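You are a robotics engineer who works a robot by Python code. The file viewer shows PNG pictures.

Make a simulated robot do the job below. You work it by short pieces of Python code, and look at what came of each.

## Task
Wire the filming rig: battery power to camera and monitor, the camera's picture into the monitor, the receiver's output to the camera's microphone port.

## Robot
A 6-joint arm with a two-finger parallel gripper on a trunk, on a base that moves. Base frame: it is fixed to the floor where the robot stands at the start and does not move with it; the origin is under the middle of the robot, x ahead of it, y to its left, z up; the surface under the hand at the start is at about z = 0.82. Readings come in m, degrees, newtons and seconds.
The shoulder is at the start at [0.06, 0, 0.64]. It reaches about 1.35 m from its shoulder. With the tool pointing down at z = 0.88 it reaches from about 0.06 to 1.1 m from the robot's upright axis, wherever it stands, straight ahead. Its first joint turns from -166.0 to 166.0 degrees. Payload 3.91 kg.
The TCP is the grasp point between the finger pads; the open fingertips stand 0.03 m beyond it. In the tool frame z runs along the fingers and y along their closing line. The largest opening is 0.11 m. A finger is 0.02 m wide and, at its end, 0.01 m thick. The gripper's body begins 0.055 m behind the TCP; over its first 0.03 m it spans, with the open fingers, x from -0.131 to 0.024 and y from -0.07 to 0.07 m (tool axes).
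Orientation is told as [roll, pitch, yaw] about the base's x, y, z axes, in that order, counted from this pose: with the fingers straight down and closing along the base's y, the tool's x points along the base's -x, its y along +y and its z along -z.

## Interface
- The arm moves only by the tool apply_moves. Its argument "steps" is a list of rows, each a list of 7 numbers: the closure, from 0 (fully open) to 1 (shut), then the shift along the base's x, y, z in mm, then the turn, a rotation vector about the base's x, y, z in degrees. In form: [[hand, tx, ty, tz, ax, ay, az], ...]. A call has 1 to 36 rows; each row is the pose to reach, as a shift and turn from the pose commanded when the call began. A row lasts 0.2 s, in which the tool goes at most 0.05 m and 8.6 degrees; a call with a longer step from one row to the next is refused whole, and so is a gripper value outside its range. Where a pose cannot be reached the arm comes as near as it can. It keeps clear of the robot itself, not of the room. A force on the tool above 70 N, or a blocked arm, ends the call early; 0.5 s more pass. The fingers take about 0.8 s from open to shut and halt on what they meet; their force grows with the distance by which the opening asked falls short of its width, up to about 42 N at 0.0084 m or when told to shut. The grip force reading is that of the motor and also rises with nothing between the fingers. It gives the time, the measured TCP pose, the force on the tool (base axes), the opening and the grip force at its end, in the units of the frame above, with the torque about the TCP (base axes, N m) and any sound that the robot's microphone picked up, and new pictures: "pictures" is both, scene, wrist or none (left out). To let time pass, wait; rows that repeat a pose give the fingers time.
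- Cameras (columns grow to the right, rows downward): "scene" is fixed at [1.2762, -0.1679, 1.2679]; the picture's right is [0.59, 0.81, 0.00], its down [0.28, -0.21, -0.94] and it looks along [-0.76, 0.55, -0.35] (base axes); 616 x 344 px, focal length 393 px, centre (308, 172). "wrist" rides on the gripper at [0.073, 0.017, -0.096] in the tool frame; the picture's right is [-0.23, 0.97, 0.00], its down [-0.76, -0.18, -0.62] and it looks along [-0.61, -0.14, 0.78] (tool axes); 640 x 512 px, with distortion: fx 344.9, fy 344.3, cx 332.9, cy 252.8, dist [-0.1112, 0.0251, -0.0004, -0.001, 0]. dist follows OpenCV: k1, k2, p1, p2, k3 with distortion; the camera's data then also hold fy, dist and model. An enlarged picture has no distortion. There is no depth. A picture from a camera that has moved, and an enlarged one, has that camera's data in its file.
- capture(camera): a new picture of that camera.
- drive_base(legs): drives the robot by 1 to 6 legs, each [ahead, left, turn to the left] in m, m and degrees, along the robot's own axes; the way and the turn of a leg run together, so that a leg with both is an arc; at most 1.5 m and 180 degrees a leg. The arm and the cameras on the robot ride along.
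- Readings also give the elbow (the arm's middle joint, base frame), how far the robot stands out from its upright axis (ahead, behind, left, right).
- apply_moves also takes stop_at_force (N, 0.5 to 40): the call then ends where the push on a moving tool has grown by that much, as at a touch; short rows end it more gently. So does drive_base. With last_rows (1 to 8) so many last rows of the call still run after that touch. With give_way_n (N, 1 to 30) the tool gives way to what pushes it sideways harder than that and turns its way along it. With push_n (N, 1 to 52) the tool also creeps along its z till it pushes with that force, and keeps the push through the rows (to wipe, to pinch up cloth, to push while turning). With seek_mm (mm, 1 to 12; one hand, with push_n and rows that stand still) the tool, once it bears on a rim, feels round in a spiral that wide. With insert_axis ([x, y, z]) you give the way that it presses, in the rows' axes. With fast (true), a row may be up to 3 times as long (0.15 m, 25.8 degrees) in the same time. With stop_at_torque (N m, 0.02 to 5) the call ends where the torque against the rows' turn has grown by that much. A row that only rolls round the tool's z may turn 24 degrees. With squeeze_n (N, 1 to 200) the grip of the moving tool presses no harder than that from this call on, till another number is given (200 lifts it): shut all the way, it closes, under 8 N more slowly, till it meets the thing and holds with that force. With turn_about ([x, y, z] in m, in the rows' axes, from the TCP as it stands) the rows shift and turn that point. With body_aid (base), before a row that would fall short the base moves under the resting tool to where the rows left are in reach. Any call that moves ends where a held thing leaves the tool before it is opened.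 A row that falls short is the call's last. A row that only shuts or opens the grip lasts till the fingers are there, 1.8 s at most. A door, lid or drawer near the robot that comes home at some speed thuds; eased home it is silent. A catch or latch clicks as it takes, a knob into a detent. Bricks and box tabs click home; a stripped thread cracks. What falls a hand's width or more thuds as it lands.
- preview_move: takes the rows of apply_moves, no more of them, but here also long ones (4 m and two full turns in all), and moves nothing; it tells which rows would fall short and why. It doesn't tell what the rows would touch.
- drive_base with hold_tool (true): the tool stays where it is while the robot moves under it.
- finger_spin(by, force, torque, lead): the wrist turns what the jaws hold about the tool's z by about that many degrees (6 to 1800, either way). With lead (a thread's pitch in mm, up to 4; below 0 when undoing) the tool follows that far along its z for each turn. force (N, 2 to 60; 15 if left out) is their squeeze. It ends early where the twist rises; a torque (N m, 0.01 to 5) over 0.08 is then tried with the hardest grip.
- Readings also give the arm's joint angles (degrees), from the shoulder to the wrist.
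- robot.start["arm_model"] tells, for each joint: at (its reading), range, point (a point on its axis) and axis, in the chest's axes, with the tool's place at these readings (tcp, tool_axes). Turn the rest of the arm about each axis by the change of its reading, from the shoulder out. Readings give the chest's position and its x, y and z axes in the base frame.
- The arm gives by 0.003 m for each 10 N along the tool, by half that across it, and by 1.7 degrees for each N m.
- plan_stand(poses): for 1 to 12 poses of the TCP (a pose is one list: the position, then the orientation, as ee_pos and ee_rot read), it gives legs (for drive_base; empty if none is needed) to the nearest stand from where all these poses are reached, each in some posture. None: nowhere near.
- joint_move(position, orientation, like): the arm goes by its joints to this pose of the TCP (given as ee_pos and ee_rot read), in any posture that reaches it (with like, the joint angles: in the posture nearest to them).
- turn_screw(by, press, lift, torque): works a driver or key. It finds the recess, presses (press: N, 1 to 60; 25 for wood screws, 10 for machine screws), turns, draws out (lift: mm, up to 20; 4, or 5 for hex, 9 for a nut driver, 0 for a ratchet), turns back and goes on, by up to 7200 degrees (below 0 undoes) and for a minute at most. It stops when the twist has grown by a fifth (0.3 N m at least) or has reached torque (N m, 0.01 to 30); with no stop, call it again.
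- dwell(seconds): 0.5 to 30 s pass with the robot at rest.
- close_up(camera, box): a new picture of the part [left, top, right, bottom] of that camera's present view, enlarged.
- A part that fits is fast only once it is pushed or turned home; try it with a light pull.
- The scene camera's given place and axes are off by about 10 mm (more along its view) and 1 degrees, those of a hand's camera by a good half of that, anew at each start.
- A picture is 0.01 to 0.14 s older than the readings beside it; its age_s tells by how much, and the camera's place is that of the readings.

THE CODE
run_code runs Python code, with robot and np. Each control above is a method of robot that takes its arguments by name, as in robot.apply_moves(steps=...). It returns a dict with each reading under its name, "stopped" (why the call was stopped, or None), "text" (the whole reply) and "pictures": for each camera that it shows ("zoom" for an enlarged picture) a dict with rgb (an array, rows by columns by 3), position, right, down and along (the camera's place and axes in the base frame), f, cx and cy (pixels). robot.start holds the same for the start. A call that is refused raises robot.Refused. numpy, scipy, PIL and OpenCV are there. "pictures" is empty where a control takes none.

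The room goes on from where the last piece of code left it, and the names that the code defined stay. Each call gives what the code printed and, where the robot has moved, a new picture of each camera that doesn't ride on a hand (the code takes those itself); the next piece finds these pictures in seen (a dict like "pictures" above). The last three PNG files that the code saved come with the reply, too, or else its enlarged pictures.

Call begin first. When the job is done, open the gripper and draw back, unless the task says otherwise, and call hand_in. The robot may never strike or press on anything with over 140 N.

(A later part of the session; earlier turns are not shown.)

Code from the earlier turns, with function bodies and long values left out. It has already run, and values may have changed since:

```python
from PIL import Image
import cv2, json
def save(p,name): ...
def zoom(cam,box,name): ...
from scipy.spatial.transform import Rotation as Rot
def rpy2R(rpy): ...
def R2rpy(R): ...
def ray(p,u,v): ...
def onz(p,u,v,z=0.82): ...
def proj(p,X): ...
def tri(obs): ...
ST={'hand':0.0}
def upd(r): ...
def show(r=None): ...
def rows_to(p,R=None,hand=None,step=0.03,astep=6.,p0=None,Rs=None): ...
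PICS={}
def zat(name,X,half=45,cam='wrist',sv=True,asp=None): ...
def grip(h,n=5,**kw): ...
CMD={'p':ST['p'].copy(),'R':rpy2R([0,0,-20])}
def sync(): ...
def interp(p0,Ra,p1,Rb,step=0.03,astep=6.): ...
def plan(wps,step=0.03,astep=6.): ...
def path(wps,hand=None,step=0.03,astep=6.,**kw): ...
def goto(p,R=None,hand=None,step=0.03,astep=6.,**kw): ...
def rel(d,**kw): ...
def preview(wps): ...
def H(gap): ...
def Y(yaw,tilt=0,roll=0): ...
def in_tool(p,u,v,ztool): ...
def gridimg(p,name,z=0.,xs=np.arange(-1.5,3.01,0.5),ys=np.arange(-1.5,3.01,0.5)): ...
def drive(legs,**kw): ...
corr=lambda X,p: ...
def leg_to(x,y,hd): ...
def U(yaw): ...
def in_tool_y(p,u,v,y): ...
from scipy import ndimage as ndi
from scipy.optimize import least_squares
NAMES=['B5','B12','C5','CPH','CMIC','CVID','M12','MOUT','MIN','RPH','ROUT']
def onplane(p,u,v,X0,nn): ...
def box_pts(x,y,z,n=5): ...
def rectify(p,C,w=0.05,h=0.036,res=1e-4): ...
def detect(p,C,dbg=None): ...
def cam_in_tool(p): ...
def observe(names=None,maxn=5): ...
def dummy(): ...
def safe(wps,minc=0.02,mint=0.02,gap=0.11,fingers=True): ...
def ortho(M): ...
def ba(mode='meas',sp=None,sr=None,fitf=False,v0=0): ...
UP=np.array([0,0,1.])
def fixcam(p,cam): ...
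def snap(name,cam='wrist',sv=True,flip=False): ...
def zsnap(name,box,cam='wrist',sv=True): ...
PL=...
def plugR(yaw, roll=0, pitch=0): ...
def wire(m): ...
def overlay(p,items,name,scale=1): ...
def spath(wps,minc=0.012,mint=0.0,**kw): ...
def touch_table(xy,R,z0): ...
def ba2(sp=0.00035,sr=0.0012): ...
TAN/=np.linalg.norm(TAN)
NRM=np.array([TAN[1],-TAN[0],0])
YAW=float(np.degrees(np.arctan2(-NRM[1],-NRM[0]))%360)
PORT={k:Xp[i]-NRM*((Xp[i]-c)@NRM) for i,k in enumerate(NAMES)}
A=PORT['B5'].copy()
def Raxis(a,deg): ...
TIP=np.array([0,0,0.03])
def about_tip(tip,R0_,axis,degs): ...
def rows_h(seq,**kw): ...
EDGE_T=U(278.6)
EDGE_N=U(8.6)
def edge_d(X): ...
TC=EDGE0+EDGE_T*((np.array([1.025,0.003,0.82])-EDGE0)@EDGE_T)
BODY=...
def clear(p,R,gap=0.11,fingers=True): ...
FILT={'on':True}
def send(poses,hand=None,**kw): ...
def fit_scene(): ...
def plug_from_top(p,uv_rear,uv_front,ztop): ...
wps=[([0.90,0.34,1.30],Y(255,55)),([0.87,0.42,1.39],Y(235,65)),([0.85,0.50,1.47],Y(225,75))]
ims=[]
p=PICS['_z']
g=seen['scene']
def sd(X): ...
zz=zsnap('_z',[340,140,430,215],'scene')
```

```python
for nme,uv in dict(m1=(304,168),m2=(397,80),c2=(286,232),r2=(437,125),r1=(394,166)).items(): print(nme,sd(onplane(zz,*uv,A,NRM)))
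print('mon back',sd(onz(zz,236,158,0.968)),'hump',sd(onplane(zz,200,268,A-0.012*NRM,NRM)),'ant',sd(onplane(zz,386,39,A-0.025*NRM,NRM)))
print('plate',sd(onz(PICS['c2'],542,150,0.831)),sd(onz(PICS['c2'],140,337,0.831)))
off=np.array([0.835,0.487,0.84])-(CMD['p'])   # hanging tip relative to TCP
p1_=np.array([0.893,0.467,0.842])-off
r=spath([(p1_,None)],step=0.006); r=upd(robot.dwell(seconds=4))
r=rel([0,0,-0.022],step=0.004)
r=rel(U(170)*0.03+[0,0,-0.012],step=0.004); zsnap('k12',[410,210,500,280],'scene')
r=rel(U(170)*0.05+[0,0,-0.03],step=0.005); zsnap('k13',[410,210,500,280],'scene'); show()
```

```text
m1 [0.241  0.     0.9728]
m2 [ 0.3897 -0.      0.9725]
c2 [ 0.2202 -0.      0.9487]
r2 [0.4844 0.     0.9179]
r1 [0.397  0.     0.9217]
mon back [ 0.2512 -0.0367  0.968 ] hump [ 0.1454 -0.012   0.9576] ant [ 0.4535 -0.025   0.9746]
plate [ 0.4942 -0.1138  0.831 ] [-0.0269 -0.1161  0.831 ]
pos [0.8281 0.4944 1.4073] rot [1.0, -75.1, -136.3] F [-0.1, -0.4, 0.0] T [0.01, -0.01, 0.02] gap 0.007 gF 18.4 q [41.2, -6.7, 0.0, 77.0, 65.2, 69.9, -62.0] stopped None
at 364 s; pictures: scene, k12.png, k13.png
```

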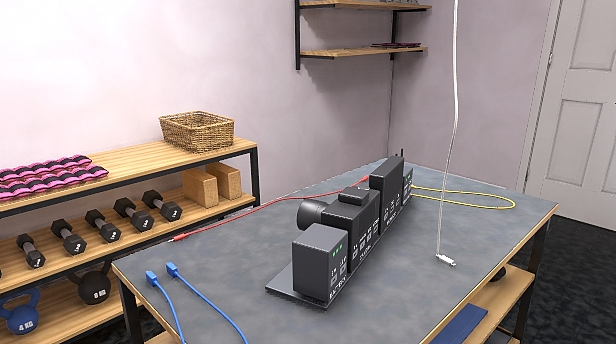

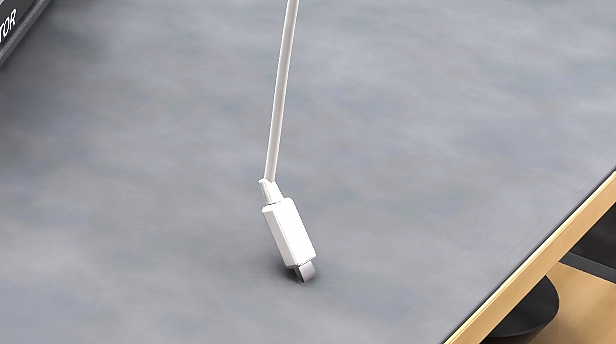

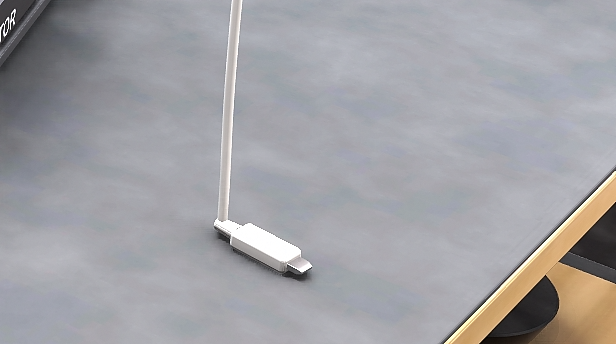

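```python
RIG=[(-0.022,0.06,0.075,0.925),(0.07,0.225,0.085,0.952),(0.10,0.21,0.07,0.972),(0.238,0.393,0.042,0.975),(0.395,0.487,0.055,0.922),(0.405,0.475,0.04,0.978),(0.08,0.2,0.16,0.93),(-0.03,0.5,0.12,0.832)]
D0=[0,0,0.01,0,0,0.015,0.05,-0.006]
def clear(p,R,gap=0.11,fingers=True):
    pts=BODY
    if fingers: pts=np.vstack([pts]+[box_pts((-0.01,0.01),(s*gap/2,s*(gap/2+t)),z,3) for s in (1,-1) for t,z in ((0.0117,(0.01,0.03)),(0.016,(-0.055,0.01)))])
    X=p+pts@R.T; s=(X-A)@TAN; d=-(X-A)@NRM; best=1
    for (s0,s1,dp,top),d0 in zip(RIG,D0):
        e=np.stack([np.maximum(np.maximum(s0-s,s-s1),0),np.maximum(np.maximum(d0-d,d-dp),0),np.maximum(X[:,2]-top,0)],1)
        best=min(best,np.linalg.norm(e,axis=1).min())
    ox=(X-TC)@EDGE_N; oy=(X-TC)@EDGE_T
    tb=np.maximum(np.maximum(ox,oy),X[:,2]-0.82)
    return round(best,4),round(tb.min(),4)
def rigpt(s,d,z): 
    X=A+TAN*s+NRM*d; X[2]=z; return X
def tipwp(tip,R): return (np.asarray(tip,float)-R@TIP,R)
Bk=rigpt(0.335,-0.038,0.975)
wps=[tipwp([0.74,0.485,1.345],Y(225,75)),tipwp(rigpt(0.335,-0.02,1.29),Y(225,75)),tipwp(Bk+0.285*(U(190)*np.cos(np.radians(72))+UP*np.sin(np.radians(72))),Y(225,60))]
wps2=[tipwp(Bk+rr*(U(az)*np.cos(np.radians(el))+UP*np.sin(np.radians(el))),Y(230,tl)) for rr,az,el,tl in [(0.275,200,50,45),(0.265,212,25,25),(0.255,222,0,10),(0.245,230,-20,0),(0.24,232,-32,0)]]
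preview(wps+wps2); print(safe(wps+wps2,gap=0.01))
r=spath(wps,step=0.008,astep=3); zsnap('k12',[330,100,500,280],'scene')
r=spath(wps2[:2],step=0.008,astep=3); zsnap('k13',[330,100,500,280],'scene'); show()
```

```text
every row is in reach
(np.False_, array([0.009 , 0.0278]))
pos [0.4626 0.3734 1.1139] rot [0.0, -25.1, -130.2] F [0.9, -0.7, -0.3] T [0.02, 0.01, -0.01] gap 0.007 gF 18.4 q [20.8, 38.6, 0.0, 31.3, 17.9, 91.7, -43.0] stopped None
at 380 s; pictures: scene, k12.png, k13.png
```

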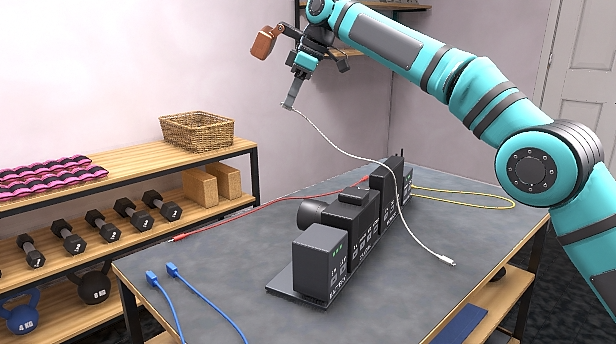

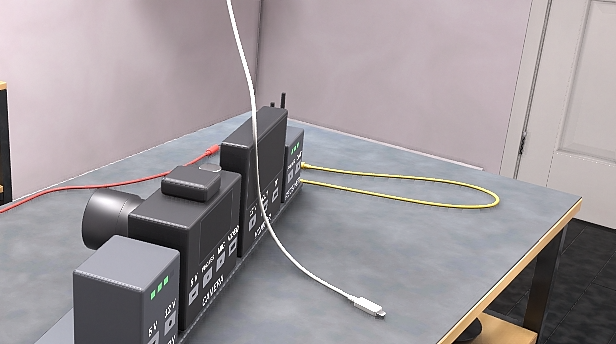

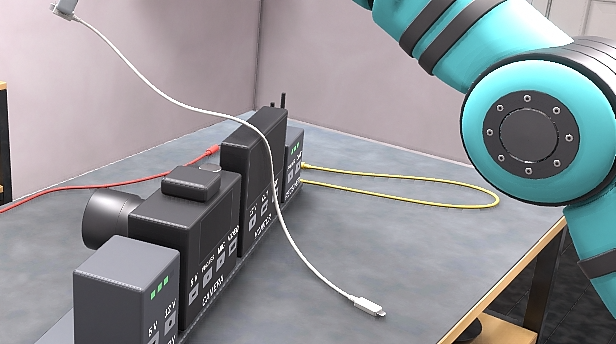

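```python
AM=robot.start['arm_model']; JI=[0,1,3,4,5,6]
JP=np.array(AM['point']); JA=np.array(AM['axis']); JQ=np.array(AM['at']); JR=np.array(AM['range'])
TCP0=np.array(AM['tcp']); TA0=ortho(np.array(AM['tool_axes']).T)
def chest(base=None):
    if base is None: return np.array(ST['r']['chest position']),ortho(np.array(ST['r']['chest axes']).T)
    Rz=Raxis(UP,base[2]); return np.array([base[0],base[1],0])+Rz@np.array([0.06,0,0.6395]),Rz
def fk(q,ch):
    R=np.eye(3); t=np.zeros(3); pts=[]
    for j in JI:
        pts.append(R@JP[j]+t)
        Rj=Raxis(JA[j],q[j]-JQ[j]); tj=JP[j]-Rj@JP[j]
        R,t=R@Rj,R@tj+t
    c,Rc=ch
    return c+Rc@(R@TCP0+t),Rc@R@TA0,[c+Rc@p for p in pts]
def ik(p,R,q0,ch):
    q0=np.array(q0,float)
    def f(x):
        q=q0.copy(); q[JI]=x; pp,RR,_=fk(q,ch)
        return np.concatenate([(pp-p)*100,Rot.from_matrix(RR@R.T).as_rotvec()*20,(x-q0[JI])*1e-4])
    s=least_squares(f,q0[JI],method='lm'); q=q0.copy(); q[JI]=s.x; return q,np.linalg.norm(s.fun[:6])
def armclear(pts):
    X=np.vstack([np.linspace(pts[1],pts[2],12),np.linspace(pts[2],pts[3],5),np.linspace(pts[3],pts[4],12)])
    s=(X-A)@TAN; d=-(X-A)@NRM; best=1
    for (s0,s1,dp,top),d0 in zip(RIG,D0):
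        e=np.stack([np.maximum(np.maximum(s0-s,s-s1),0),np.maximum(np.maximum(d0-d,d-dp),0),np.maximum(X[:,2]-top,0)],1); best=min(best,np.linalg.norm(e,axis=1).min())
    e=np.stack([np.maximum((X-TC)@EDGE_N,0),np.maximum((X-TC)@EDGE_T,0),np.maximum(X[:,2]-0.82,0)],1)
    return min(best,np.linalg.norm(e,axis=1).min())-0.06
def armcheck(wps,base=None,verbose=True):
    ch=chest(base); q=np.array(ST['r']['joint angles'],float); Q=[];cl=1;bad=0
    if base is not None: q,e=ik(CMD['p'],CMD['R'],q,ch)
    for p,R in plan(wps,0.04,8):
        q,e=ik(p,R,q,ch); Q.append(q); bad=max(bad,e); cl=min(cl,armclear(fk(q,ch)[2]))
    Q=np.array(Q); m=np.minimum(Q-JR[:,0],JR[:,1]-Q)[:,JI].min(0)
    if verbose: print('end q',np.round(Q[-1],0),'margins',np.round(m,0),'min|q5|',round(np.abs(Q[:,5]).min()),'armclear',round(cl,3),'err',round(bad,3))
    return m.min()>1 and cl>0.01 and bad<0.05
pp,RR,pts=fk(ST['r']['joint angles'],chest()); print(pp-ST['p'],Rot.from_matrix(RR@ST['R'].T).as_rotvec(degrees=True),pts[2],ST['r']['elbow'])
wps2=[tipwp(Bk+rr*(U(az)*np.cos(np.radians(el))+UP*np.sin(np.radians(el))),Y(225,tl)) for rr,az,el,tl in [(0.255,220,0,10),(0.25,223,-20,0),(0.245,224,-32,0)]]
print(safe(wps2,gap=0.03)); armcheck(wps2); armcheck(wps2,(1.375,0.48,-160))
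```

```text
[0.0013 0.0021 0.0037] [-0.1273  0.172  -0.0448] [1.0186 0.471  1.0734] [1.0226, 0.4674, 1.0749]
(np.True_, array([0.0302, 0.0252]))
end q [ 15.  35.   0.  61.  -0.  83. -36.] margins [145.  79.  33. 150.  23. 131.] min|q5| 83 armclear 0.068 err 0.0
end q [ 12.  23.   0.  80.  -0.  76. -37.] margins [148.  92.  59. 150.  33. 127.] min|q5| 76 armclear 0.087 err 0.0
at 380 s; pictures: none, as the robot has not moved
```

```python
r=spath(wps2,step=0.008,astep=3); show()
r=rel([0,0,-0.02],step=0.0015,stop_at_force=2); show()
r=rel([0,0,0.001]); r=grip(H(0.04),5); 
tipA=ST['p']+ST['R']@TIP
zat('k12',tipA-[0,0,0.005],60)
r=rel([0,0,0.05]); snap('k13')
zsnap('k14',[330,130,500,280],'scene')
```

```text
pos [0.5081 0.3456 0.8749] rot [-0.2, -0.1, -135.1] F [0.1, 0.3, -0.6] T [-0.02, -0.03, -0.01] gap 0.007 gF 18.6 q [15.1, 34.8, 0.0, 61.5, 0.0, 83.2, -35.8] stopped None
STOP: stopped in row 13: the force on the tool changed by as much as was asked; the commanded pose now lies on the row's line, as far along as the tool got
pos [0.5084 0.3474 0.8596] rot [-0.1, -0.1, -135.1] F [0.5, 0.2, -0.2] T [0.02, -0.01, -0.03] gap 0.007 gF 18.4 q [15.1, 34.9, 0.0, 63.0, -0.1, 81.7, -35.8] stopped stopped in row 13: the force on the tool changed by as much as was asked; the commanded pose now lies on the row's line, as far along as the tool got
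at 393 s; pictures: scene, k12.png, k13.png, k14.png
```

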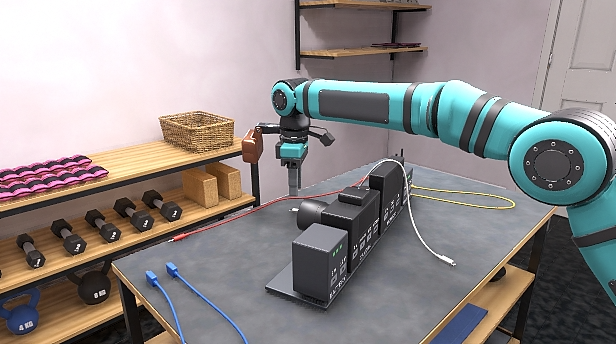

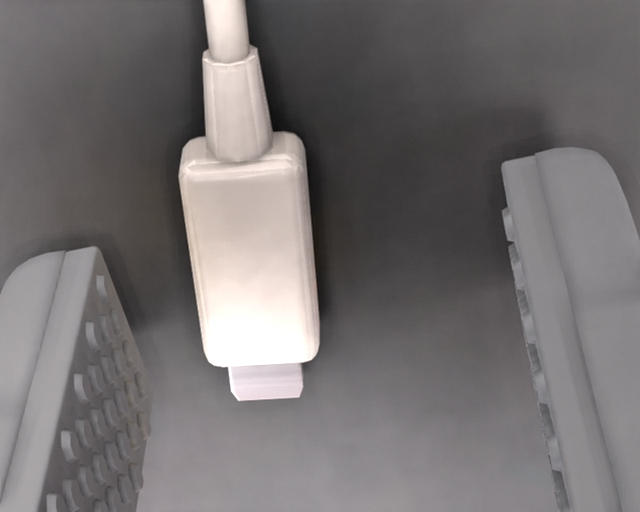

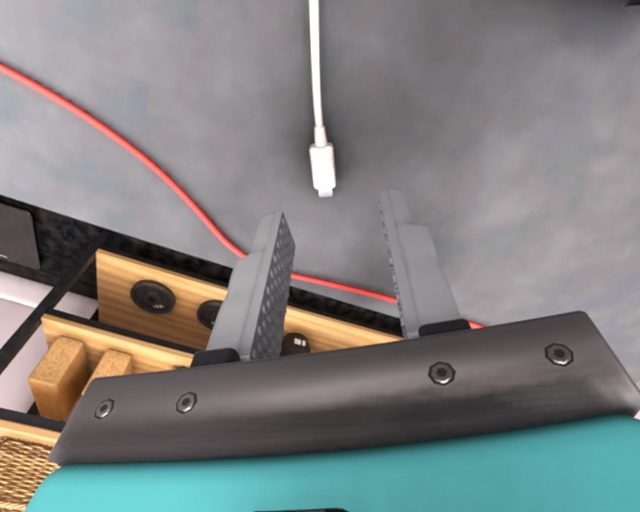

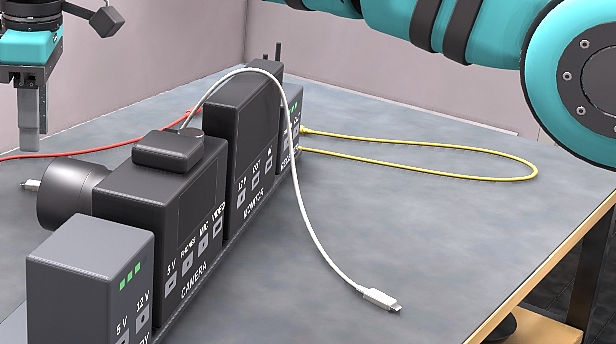

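```python
k12=PICS['k12']; a,b,ywA=plug_from_top(k12,(243,172),(262,362),0.827)
sc=PICS['k14']; print(onz(sc,362,291,0.8235),onz(sc,401,308,0.8235))
wps=[([0.53,0.36,1.08],Y(225)),([0.80,0.42,1.10],Y(270)),([0.875,0.465,1.02],Y(335)),([0.875,0.465,0.90],Y(340))]
print(safe(wps,gap=0.04)); armcheck(wps)
r=spath(wps,step=0.03); show()
snap('k13'); zat('k12',[0.88,0.468,0.824],50)
```

```text
rear [0.5142 0.3589 0.827 ] front [0.4947 0.3452 0.827 ] len 0.0239 yaw 215.1
[0.8547 0.4645 0.8235] [0.8918 0.469  0.8235]
(np.True_, array([0.0528, 0.05  ]))
end q [  21.   -3.    0.  111.   -0.   71. -157.] margins [143.  80.  35. 164.   9.  15.] min|q5| 71 armclear 0.115 err 0.0
pos [0.8749 0.4638 0.9017] rot [0.1, -0.2, -20.1] F [-0.3, -0.1, 0.3] T [-0.03, 0.01, 0.0] gap 0.0401 gF 0.0 q [21.3, -2.8, 0.0, 110.9, 0.0, 72.0, -157.0] stopped None
at 399 s; pictures: scene, k13.png, k12.png
```

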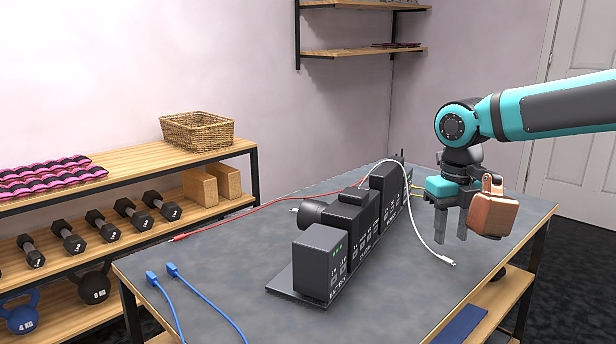

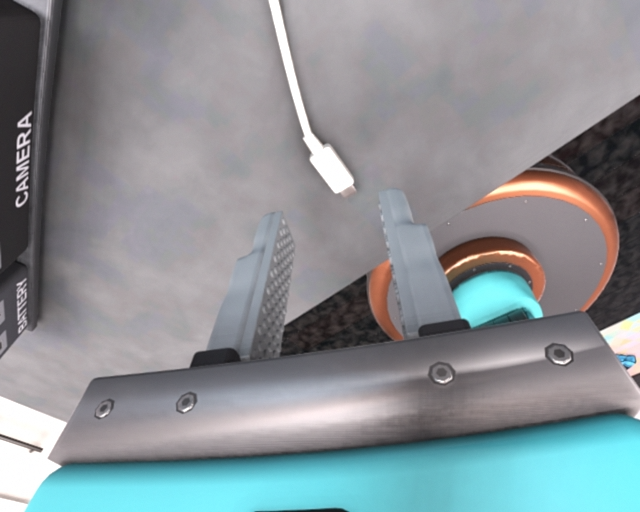

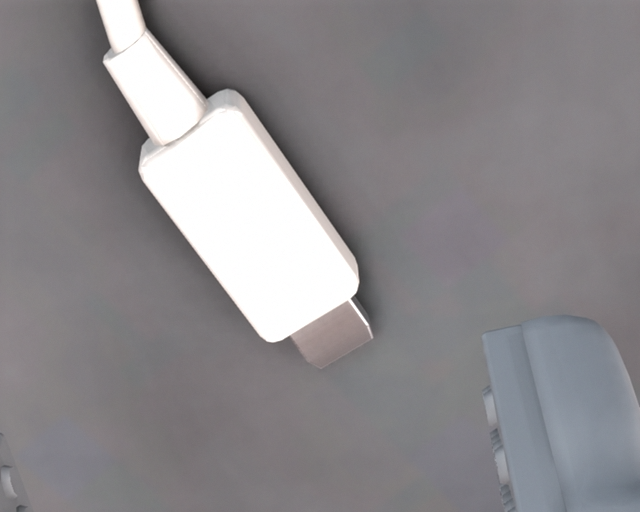

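```python
k12=PICS['k12']; a,b,ywB=plug_from_top(k12,(186,135),(314,319),0.827); cB=(a+b)/2
jn=cB-U(ywB)*0.0245
r=spath([([cB[0],cB[1],0.87],Y(351))],hand=H(0.028),step=0.01)
r=spath([([cB[0],cB[1],0.852],Y(351))],step=0.004,stop_at_force=3); show()
r=grip(1.0,7,squeeze_n=12); show()
zat('k12',cB,45)
wps=[(np.r_[(jn+U(h)*0.0245)[:2],0.8535],Y(h)) for h in np.linspace(351,300,11)]
r=spath(wps,step=0.01); r=rel([0,0,-0.0012]); show()
r=grip(H(0.03),5); r=rel([0,0,0.035]); snap('k13'); cB=jn+U(300)*0.0245; zat('k14',cB,45)
```

```text
rear [0.8594 0.4648 0.827 ] front [0.8846 0.4646 0.827 ] len 0.0252 yaw 359.6
pos [0.8722 0.4652 0.8516] rot [-0.1, 0.0, -9.1] F [0.0, -0.1, -0.1] T [-0.01, 0.02, -0.03] gap 0.0281 gF 0.1 q [21.3, -1.3, 0.0, 114.7, 0.1, 66.4, -168.1] stopped None
pos [0.8719 0.4657 0.8516] rot [-0.1, -0.2, -9.1] F [0.2, 0.8, 1.9] T [-0.01, -0.01, 0.02] gap 0.0126 gF 9.5 q [21.4, -1.2, 0.0, 114.6, 0.2, 66.6, -168.2] stopped None
pos [0.8592 0.4433 0.8521] rot [-0.1, -0.3, -60.1] F [0.7, 0.1, -0.3] T [0.0, -0.01, 0.0] gap 0.0126 gF 9.6 q [19.3, 0.0, 0.0, 113.1, 0.4, 66.7, -115.2] stopped None
at 410 s; pictures: scene, k12.png, k13.png, k14.png
```

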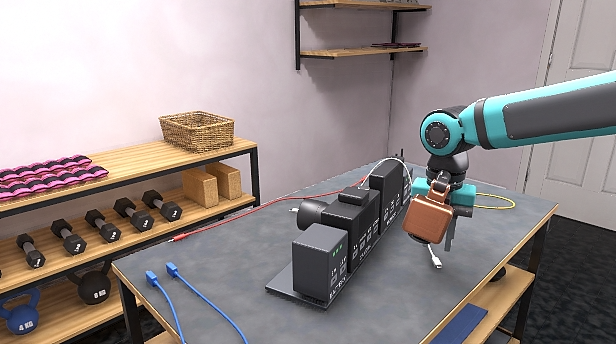

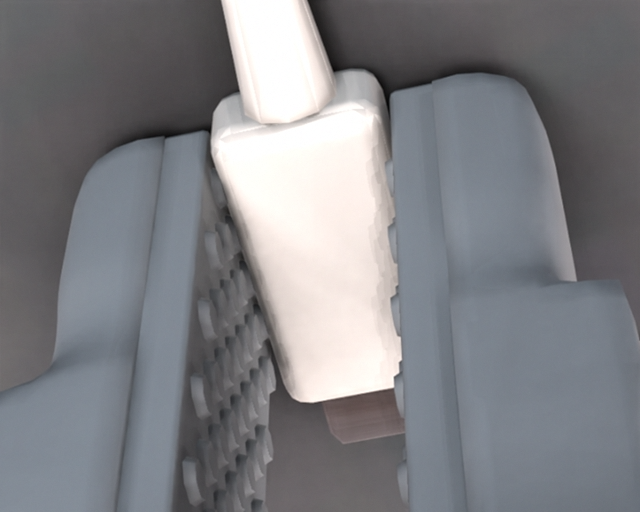

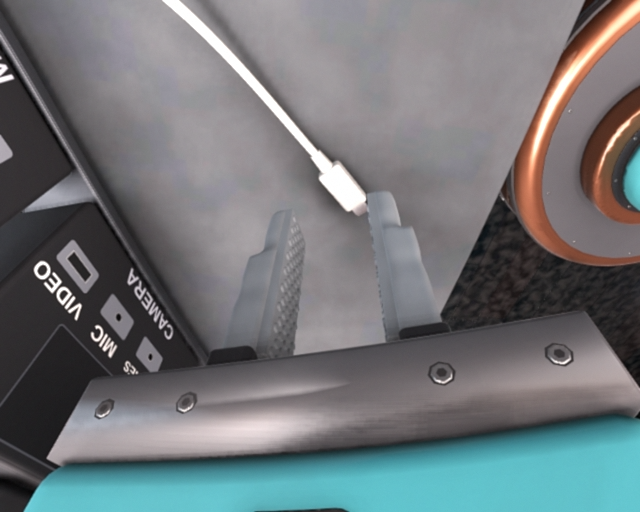

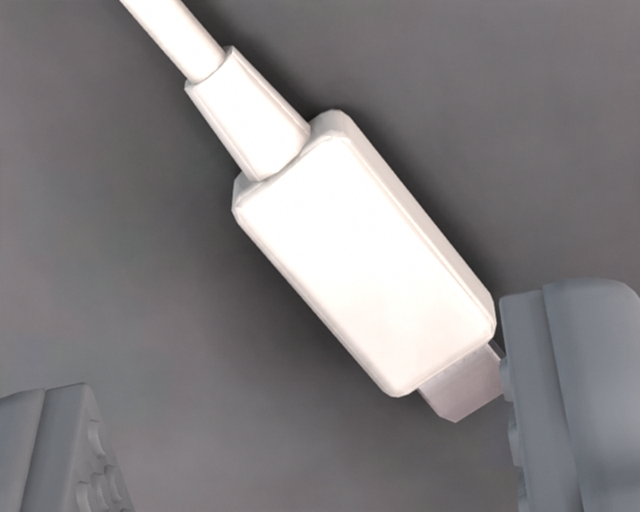

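```python
k14=PICS['k14']; a,b,ywB=plug_from_top(k14,(282,170),(446,369),0.827); cB=(a+b)/2
KT=np.array([0.01,0,0.03])
def grasp_pose(center,L,yaw,tilt,sK,hK):
    K=np.array([center[0],center[1],0.82+hK])+U(yaw)*(L/2-sK); R=Y(yaw,tilt); return K-R@KT,R
pg,Rg=grasp_pose(cB,0.025,314,35,0.020,0.001)
wps=[(CMD['p']+[0.01,-0.01,0.02],None),(pg+U(314)*0.01+[0,0,0.045],Rg),(pg+[0,0,0.012],Rg)]
print(safe(wps,gap=0.03)); armcheck(wps)
r=spath(wps[:2],step=0.01,astep=4); snap('k12')
r=spath(wps[2:],step=0.006); show(); snap('k13'); zat('k14',cB,45)
```

```text
rear [0.8539 0.451  0.827 ] front [0.8745 0.4359 0.827 ] len 0.0255 yaw 323.8
(np.False_, array([0.0302, 0.013 ]))
end q [  28.    9.    0.  105.   23.   93. -142.] margins [136.  82.  38. 141.  20.  30.] min|q5| 72 armclear 0.043 err 0.0
pos [0.8537 0.456  0.8627] rot [-0.2, -35.3, -46.1] F [1.0, 0.3, 0.2] T [0.0, -0.03, -0.02] gap 0.0303 gF 0.0 q [28.5, 9.0, 0.0, 105.6, 22.9, 92.7, -142.7] stopped None
at 415 s; pictures: scene, k12.png, k13.png, k14.png
```

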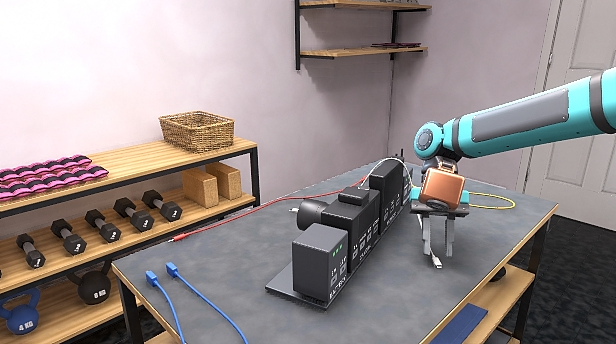

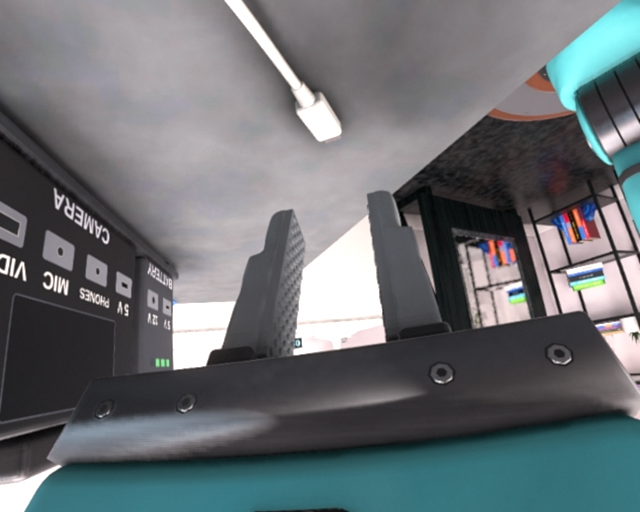

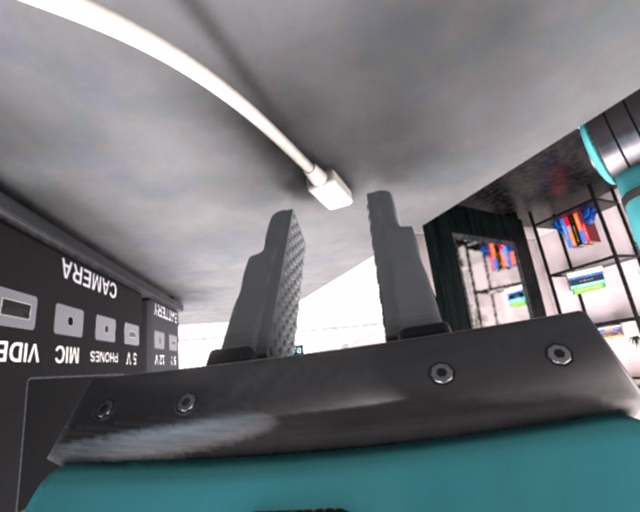

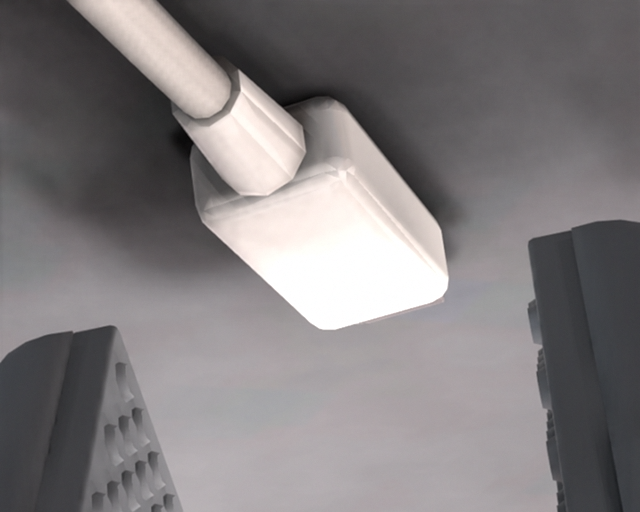

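```python
def table_grasp(pg,sq=200):
    r=goto(pg-[0,0,0.004],step=0.001,stop_at_force=2); print('K at touch',(ST['p']+ST['R']@KT)[2]-0.82)
    r=rel([0,0,0.0008]); r=grip(1.0,6,squeeze_n=8); r=grip(1.0,4,squeeze_n=sq); show(); return r
table_grasp(pg)
q=zat('k14',cB,45,sv=False)
Fw=np.array([cB[0],cB[1],0.82+0.0035])+U(314)*0.0125
Ft=q['ee'][1].T@(Fw-q['ee'][0]); print(Ft); Ft[1]=0
INH={'F':Ft,'R':Y(314,35).T@plugR(314),'m':'white'}
def held(p=None):
    P,R=p['ee'] if p is not None else (CMD['p'],CMD['R'])
    return (INH['m'],P+R@INH['F'],R@INH['R'])
overlay(q,[held(q)],'o1.png',1.5)
r=rel([0,0,0.02],step=0.005); show()
q=zat('k15',held()[1],22,'scene',sv=False); overlay(q,[held(q)],'o2.png',1.5)
```

```text
STOP: stopped in row 15: the force on the tool changed by as much as was asked; the commanded pose now lies on the row's line, as far along as the tool got
K at touch -0.0008625547805550804
pos [0.852  0.455  0.8517] rot [-0.1, -35.4, -46.1] F [-0.6, 0.5, 0.9] T [-0.01, -0.06, -0.01] gap 0.0117 gF 36.4 q [28.4, 9.4, 0.0, 106.3, 22.8, 91.7, -143.1] stopped None
[-0.0076  0.0002  0.0392]
pos [0.8536 0.4553 0.8715] rot [-0.1, -35.3, -46.1] F [0.5, 0.4, 0.0] T [-0.02, -0.03, -0.04] gap 0.0117 gF 37.1 q [28.4, 8.7, 0.0, 105.0, 22.8, 93.5, -142.3] stopped None
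at 424 s; pictures: scene, o1.png, o2.png
```

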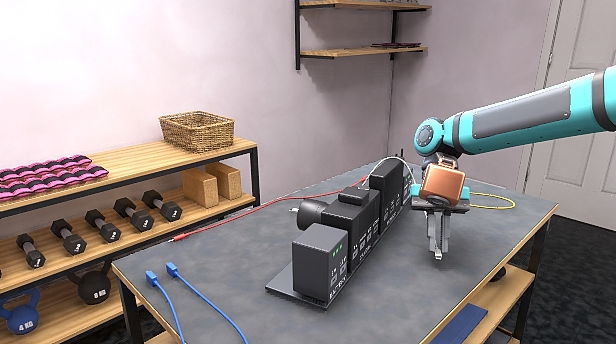

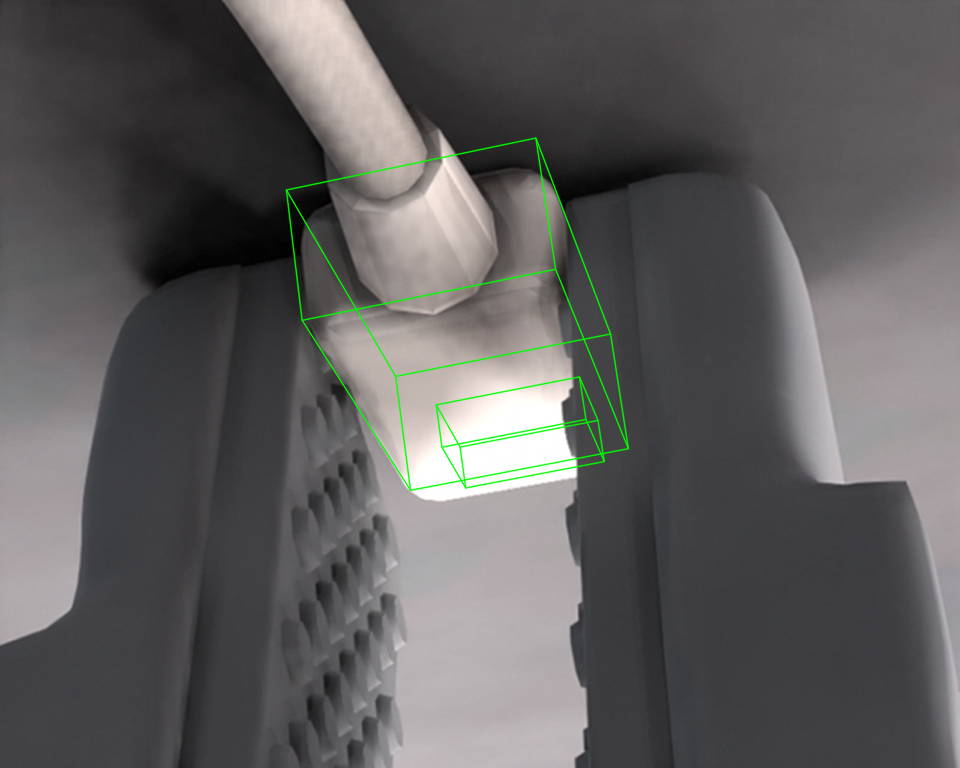

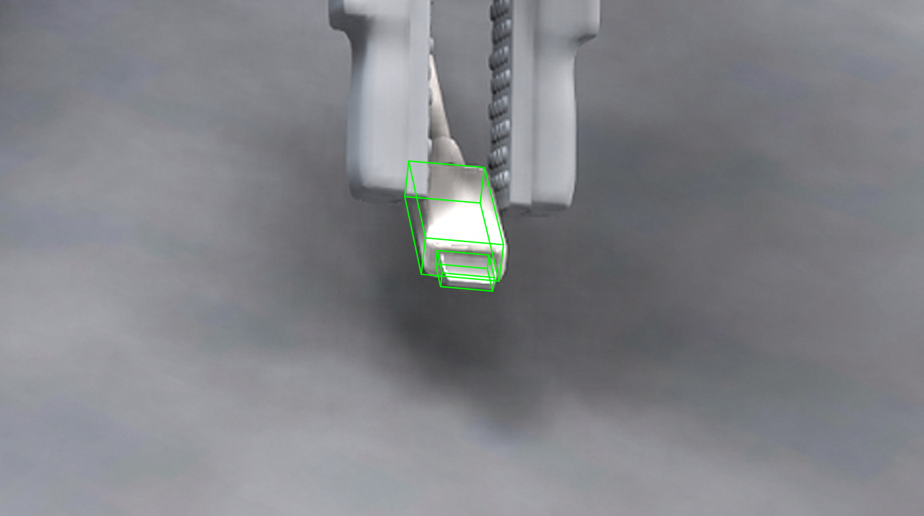

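```python
show()
def pose_for(port,standoff,du=0.,dz=0.,roll=0.,pitch=0.,dyaw=0.):
    """tool pose that puts the plug body's front face 'standoff' before the port"""
    Rp=plugR(YAW+dyaw,roll,pitch); R=Rp@INH['R'].T
    F=PORT[port]+NRM*standoff+TAN*du+UP*dz
    return F-R@INH['F'],R
pp,Rr=pose_for('C5',0.03)
mid=(np.array([0.865,0.40,0.90]),Y(260,35))
wps=[mid,(pp+NRM*0.01+[0,0,0.005],Rr),(pp,Rr)]
print(safe(wps,gap=0.012)); armcheck(wps)
r=spath(wps,step=0.008,astep=3); show()
q=zat('k15',held()[1]-NRM*0.012,20,'scene',sv=False); overlay(q,[held(q)],'o2.png',1.5)
q=zat('k14',held()[1],55,sv=False); overlay(q,[held(q)],'o1.png',1.5)
```

```text
pos [0.8536 0.4553 0.8715] rot [-0.1, -35.3, -46.1] F [0.5, 0.4, 0.0] T [-0.02, -0.03, -0.04] gap 0.0117 gF 37.1 q [28.4, 8.7, 0.0, 105.0, 22.8, 93.5, -142.3] stopped None
(np.True_, array([0.0303, 0.0222]))
end q [  8.  -7.   0. 120.  10.  33. -16.] margins [136.  75.  26. 126.  24.  36.] min|q5| 33 armclear 0.061 err 0.0
pos [0.8488 0.3118 0.8941] rot [0.1, -35.0, -154.9] F [0.2, 0.7, 0.2] T [0.01, -0.02, 0.06] gap 0.0117 gF 36.9 q [8.8, -7.7, 0.0, 120.5, 10.3, 32.9, -16.6] stopped None
at 433 s; pictures: scene, o2.png, o1.png
```

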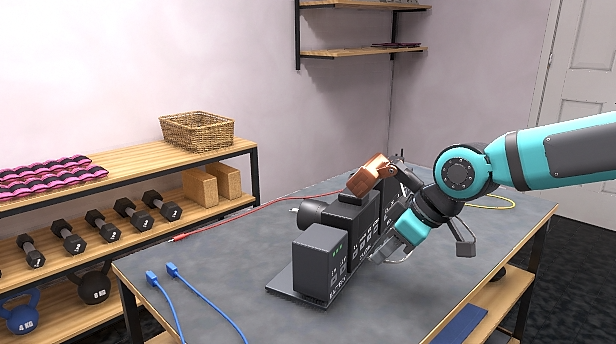

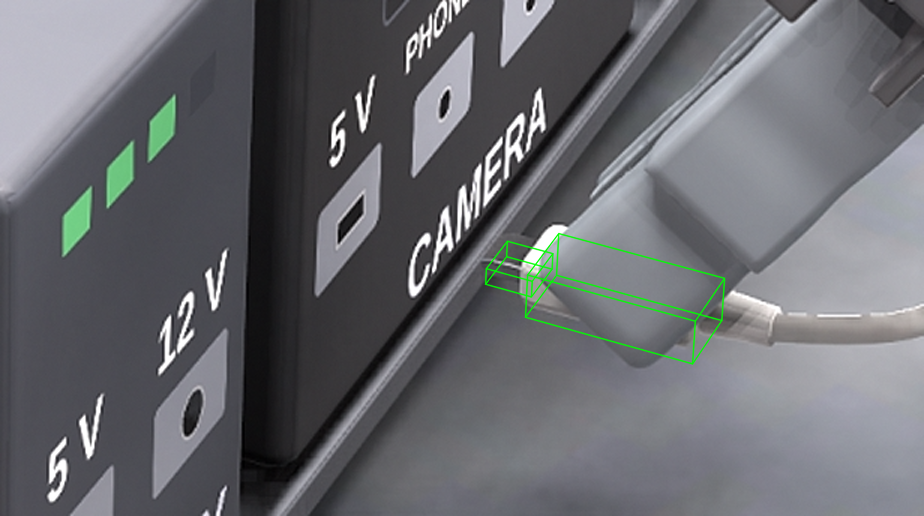

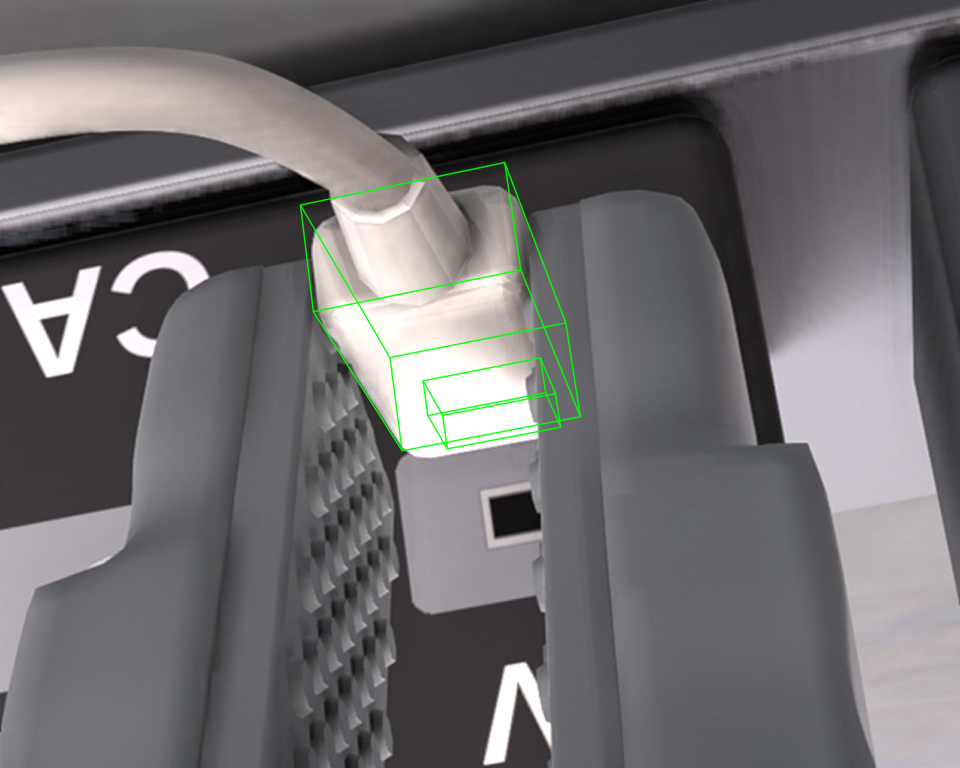

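```python
from scipy.spatial import ConvexHull
_sph=np.array([[np.cos(a)*np.cos(b),np.sin(a)*np.cos(b),np.sin(b)] for a in np.linspace(0,2*np.pi,16,endpoint=False) for b in np.linspace(-np.pi/2,np.pi/2,9)])
def ring(x,r,n=32): a=np.linspace(0,2*np.pi,n,endpoint=False); return np.stack([np.full(n,x),r*np.cos(a),r*np.sin(a)],1)
def parts(m):
    r=m.get('r',0.0012); L,W,T=m['L'],m['W'],m['T']; ch=m.get('ch',0.0007); cl=m.get('cl',0.0015)
    if m['round']:
        body=np.vstack([ring(0,W/2),ring(-L+0.0007,W/2),ring(-L,W/2-0.0007)])
        tip=np.vstack([ring(0,m['tw']/2),ring(m['tl']-cl,m['tw']/2),ring(m['tl'],m['tw']/2-ch)])
    else:
        body=np.vstack([np.array([x,y,z])+r*_sph for x in (-r,-L+r) for y in (-W/2+r,W/2-r) for z in (-T/2+r,T/2-r)])
        tip=np.array([[x,sy*(m['tw']/2-c),sz*(m['tt']/2-c)] for x,c in ((0,0),(m['tl']-cl,0),(m['tl'],ch)) for sy in (1,-1) for sz in (1,-1)])
    boot=np.vstack([ring(-L,m.get('b0',0.0036)),ring(-L-m.get('bl',0.011),m.get('b1',0.0027))])
    return body,tip,boot
def hulls(p,m,F,R):
    out=[]
    for P in parts(m):
        uv=proj(p,P@R.T+F); out.append(uv[ConvexHull(uv).vertices])
    return out
def outline(p,items,name=None,scale=1.5,crop=None,extra=()):
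    im=cv2.resize(np.ascontiguousarray(p['rgb']),None,fx=scale,fy=scale,interpolation=cv2.INTER_CUBIC)
    def poly(uv,col): cv2.polylines(im,[np.round(((uv+0.5)*scale-0.5)*16).astype(np.int32)],True,col,1,cv2.LINE_AA,4)
    for mn,F,R in items:
        for h in hulls(p,PL[mn],F,R): poly(h,(0,200,0))
    for X in extra: poly(proj(p,X),(255,0,255))
    if crop: im=im[int(crop[1]*scale):int(crop[3]*scale),int(crop[0]*scale):int(crop[2]*scale)]
    if name: Image.fromarray(im).save(name)
    return im
def portlines(k):
    C=PORT[k]; return [np.array([C+TAN*a*0.01105+UP*b*0.0065 for a,b in ((1,1),(1,-1),(-1,-1),(-1,1))])]
def edgefit_pts(p,hl,skip,inside_bright=True,rng=8,mask=None):
    """sample outline points of hull hl, search the strongest edge along the normal"""
    g=cv2.GaussianBlur(p['rgb'].astype(np.float32).mean(2),(0,0),0.8); out=[]
    c=hl.mean(0)
    for a,b in zip(hl,np.roll(hl,-1,0)):
        n=int(np.linalg.norm(b-a)/5)
        for t in (np.arange(n)+0.5)/max(n,1):
            q=a+t*(b-a); nn=np.array([(b-a)[1],-(b-a)[0]]); nn/=np.linalg.norm(nn); nn*=np.sign(nn@(q-c))
            if any(cv2.pointPolygonTest(s.astype(np.float32),tuple(map(float,q)),True)>-4 for s in skip): continue
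            ts=np.arange(-rng,rng+0.01,0.25); P=q+ts[:,None]*nn
            if P.min()<1 or P[:,0].max()>g.shape[1]-2 or P[:,1].max()>g.shape[0]-2: continue
            v=ndi.map_coordinates(g,[P[:,1],P[:,0]],order=1); d=-np.gradient(v)
            i=np.argmax(d)
            if d[i]>2.5: out.append(P[i])
    return np.array(out)
def hulldist(hl,pts):
    eq=ConvexHull(hl).equations; return (pts@eq[:,:2].T+eq[:,2]).max(1)
m=PL['white']; m.update(W=0.013,T=0.0075,r=0.0013)
data=[[PICS['w1z'],np.array([0.9292,0.3243,0.8263]),279,90],[PICS['w1z'],np.array([0.8903,0.317,0.8263]),279.5,90],[PICS['w2z'],np.array([0.9295,0.3222,0.8263]),279,90]]
x=np.array([m['L'],m['W'],m['T'],m['r']]+[v for d in data for v in (d[1][0],d[1][1],d[2]*1e-3)])
def unpack(x):
    mm=dict(m,L=x[0],W=x[1],T=x[2],r=x[3]); return mm,[(np.array([x[4+3*i],x[5+3*i],0.8197+x[1]/2]),plugR(x[6+3*i]*1e3,90)) for i in range(3)]
for it in range(4):
    mm,ps=unpack(x); E=[]
    for d,(F,R) in zip(data,ps):
        h=hulls(d[0],mm,F,R); E.append(edgefit_pts(d[0],h[0],h[1:],rng=12 if it<2 else 5))
    def f(x):
        mm,ps=unpack(x); return np.concatenate([hulldist(hulls(d[0],mm,F,R)[0],e) for d,(F,R),e in zip(data,ps,E)]+[[(x[3]-0.0013)/0.0002]])
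    s=least_squares(f,x,x_scale=1e-3,loss='soft_l1',diff_step=None); x=s.x
print(1000*x[:4],np.sqrt(np.mean(s.fun**2)))
mm,ps=unpack(x); PL['white']=mm
Image.fromarray(np.hstack([outline(data[0][0],[('white',*ps[0]),('white',*ps[1])],scale=1),outline(data[2][0],[('white',*ps[2])],scale=1)])).save('o1.png')
```

```text
[26.083  12.7238  7.9983  1.9128] 0.2995266392016462
at 433 s; pictures: o1.png
```

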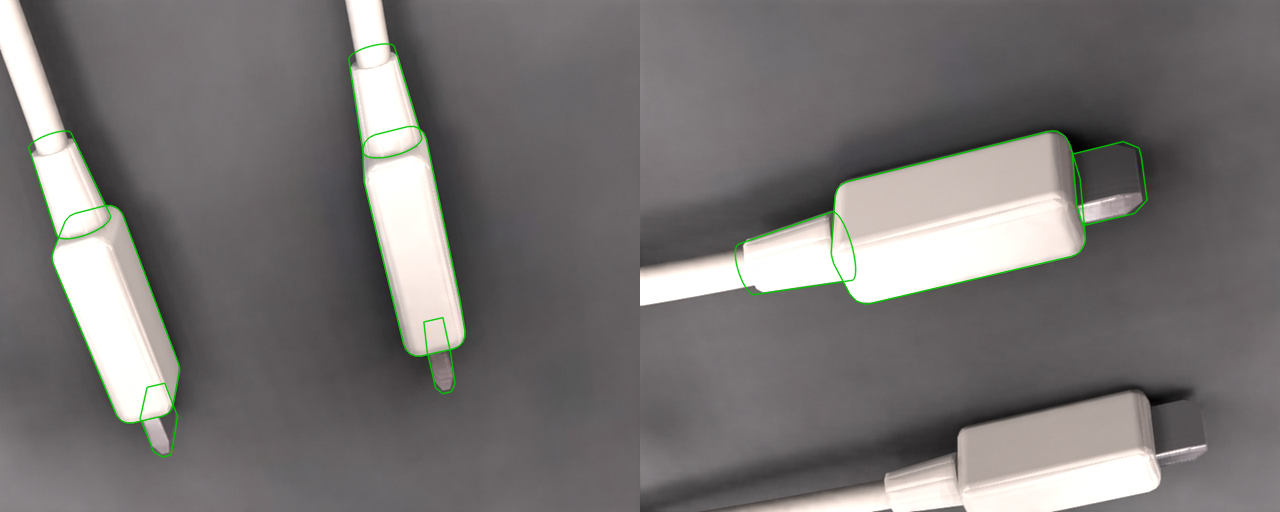

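```python
PL['white'].update(tl=0.0067,bl=0.010,b1=0.0025,b0=0.0036)
def adj(da=0,dw=0,dt=0,roll=0,pitch=0,yaw=0):
    INH['F']=INH['F']+INH['R']@np.array([da,dw,dt])*1e-3
    INH['R']=INH['R']@Rot.from_euler('xyz',[roll,-pitch,yaw],degrees=True).as_matrix()
adj(da=0.5,dt=1.1)
def both(port,fresh=True,sh=16,wh=48):
    if fresh:
        zat('_s',(held()[1]+PORT[port])/2+NRM*0.008,sh,'scene',sv=False); zat('_w',held()[1],wh,sv=False)
    s,w=PICS['_s'],PICS['_w']
    outline(s,[held(w)],'o2.png',1.6,extra=portlines(port)); outline(w,[held(w)],'o1.png',1.5,crop=(100,60,560,470),extra=portlines(port))
both('C5')
```

```text
at 433 s; pictures: o2.png, o1.png
```

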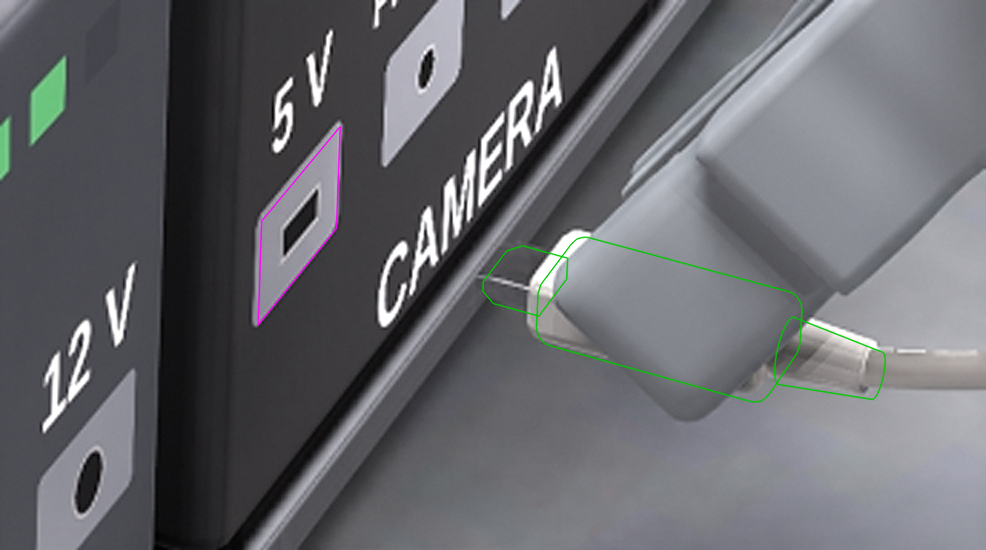

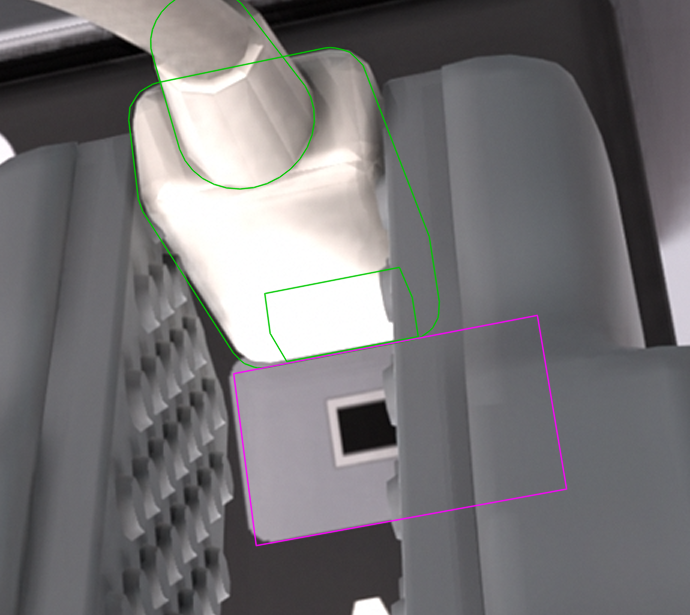

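```python
adj(da=0.5,dt=-0.25)
def localize(maxn=4,verbose=True,apply=True):
    base=snap('_tmp',sv=False); cand=[]
    for k in NAMES:
        d=PORT[k]-base['position']; dist=np.linalg.norm(d)
        if d@base['along']<0.72*dist: continue
        uv=proj(base,PORT[k])[0]
        if 50<uv[0]<590 and 45<uv[1]<325: cand.append((abs(uv[0]-333),k,uv,dist))
    Aa=np.eye(3)/0.0006**2; bb=np.zeros(3); got=[]; LL=[]
    for _,k,uv,dist in sorted(cand,key=lambda c:c[0]):
        if len(got)>=maxn: break
        hf=max(43,0.02*345/dist); b=[max(0,uv[0]-hf*1.25),max(0,uv[1]-hf),min(640,uv[0]+hf*1.25),min(512,uv[1]+hf)]
        z=zsnap('_z',np.round(b),sv=False); dd=detect(z,PORT[k])
        if dd is None or abs(dd[2]/AREA-1)>0.03: 
            if verbose and dd is not None: print('  skip',k,round(dd[2]))
            continue
        o,d=ray(z,*dd[0]); M=np.eye(3)-np.outer(d,d); e=M@(PORT[k]-o); Aa+=M/0.00008**2; bb+=e/0.00008**2; got.append((k,round(dd[2]))); LL.append((M,e))
    if not got: print('no plates'); return None
    t=np.linalg.solve(Aa,bb); Ptrue=base['ee'][0]+t
    if verbose: print('loc',got,'corr s,d,z',np.round(1000*np.array([t@TAN,t@NRM,t[2]]),2),'res',[round(1000*float(np.linalg.norm(M@t-e)),2) for M,e in LL],'vs CMD',np.round(1000*(Ptrue-CMD['p']),2))
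    if apply: CMD['p']=Ptrue.copy(); CMD['R']=base['ee'][1].copy()
    return Ptrue,base['ee'][1]
def tip_err(port,PR):
    P,R=PR; m=PL[INH['m']]; F=P+R@INH['F']; Rp=R@INH['R']; T=F+Rp[:,0]*m['tl']-PORT[port]
    e=Rot.from_matrix(plugR(YAW).T@Rp).as_rotvec(degrees=True)
    print('tip rel. port: s %.2f  d %.2f  z %.2f mm; roll %.1f pitch %.1f yaw %.1f'%(1000*T@TAN,1000*T@NRM,1000*T[2],e[0],-e[1],e[2])); return T
AREA=282.
FILT['on']=False
PR=localize(apply=False); 
if PR: tip_err('C5',PR)
dummy()
```

```text
skip CMIC 341
  skip B12 342
  skip CVID 341
  skip B5 341
no plates
at 433 s; pictures: none.png
```

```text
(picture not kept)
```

```python
AREA=341.
def portlines(k):
    C=PORT[k]; return [np.array([C+TAN*a*0.012+UP*b*0.0072 for a,b in ((1,1),(1,-1),(-1,-1),(-1,1))])]
PR=localize(); tip_err('C5',PR)
def both(port,sh=16,wh=48,sc=True):
    s=zat('_s',(held()[1]+PORT[port])/2+NRM*0.008,sh,'scene',sv=False); w=zat('_w',held()[1],wh,sv=False)
    dlt=CMD['p']-w['ee'][0]; w['position']=w['position']+dlt; w['ee']=(CMD['p'].copy(),w['ee'][1])
    if sc: outline(s,[held(w)],'o2.png',1.6,extra=portlines(port))
    outline(w,[held(w)],'o1.png',1.5,crop=(100,60,560,470),extra=portlines(port))
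both('C5')
```

```text
loc [('CMIC', 341), ('B12', 342), ('CVID', 341), ('B5', 341)] corr s,d,z [ 0.73 -0.26  0.57] res [0.08, 0.1, 0.15, 0.12] vs CMD [-0.33  0.31  0.68]
tip rel. port: s 0.04  d 22.24  z 1.69 mm; roll 0.1 pitch 0.0 yaw -0.1
at 433 s; pictures: o2.png, o1.png
```

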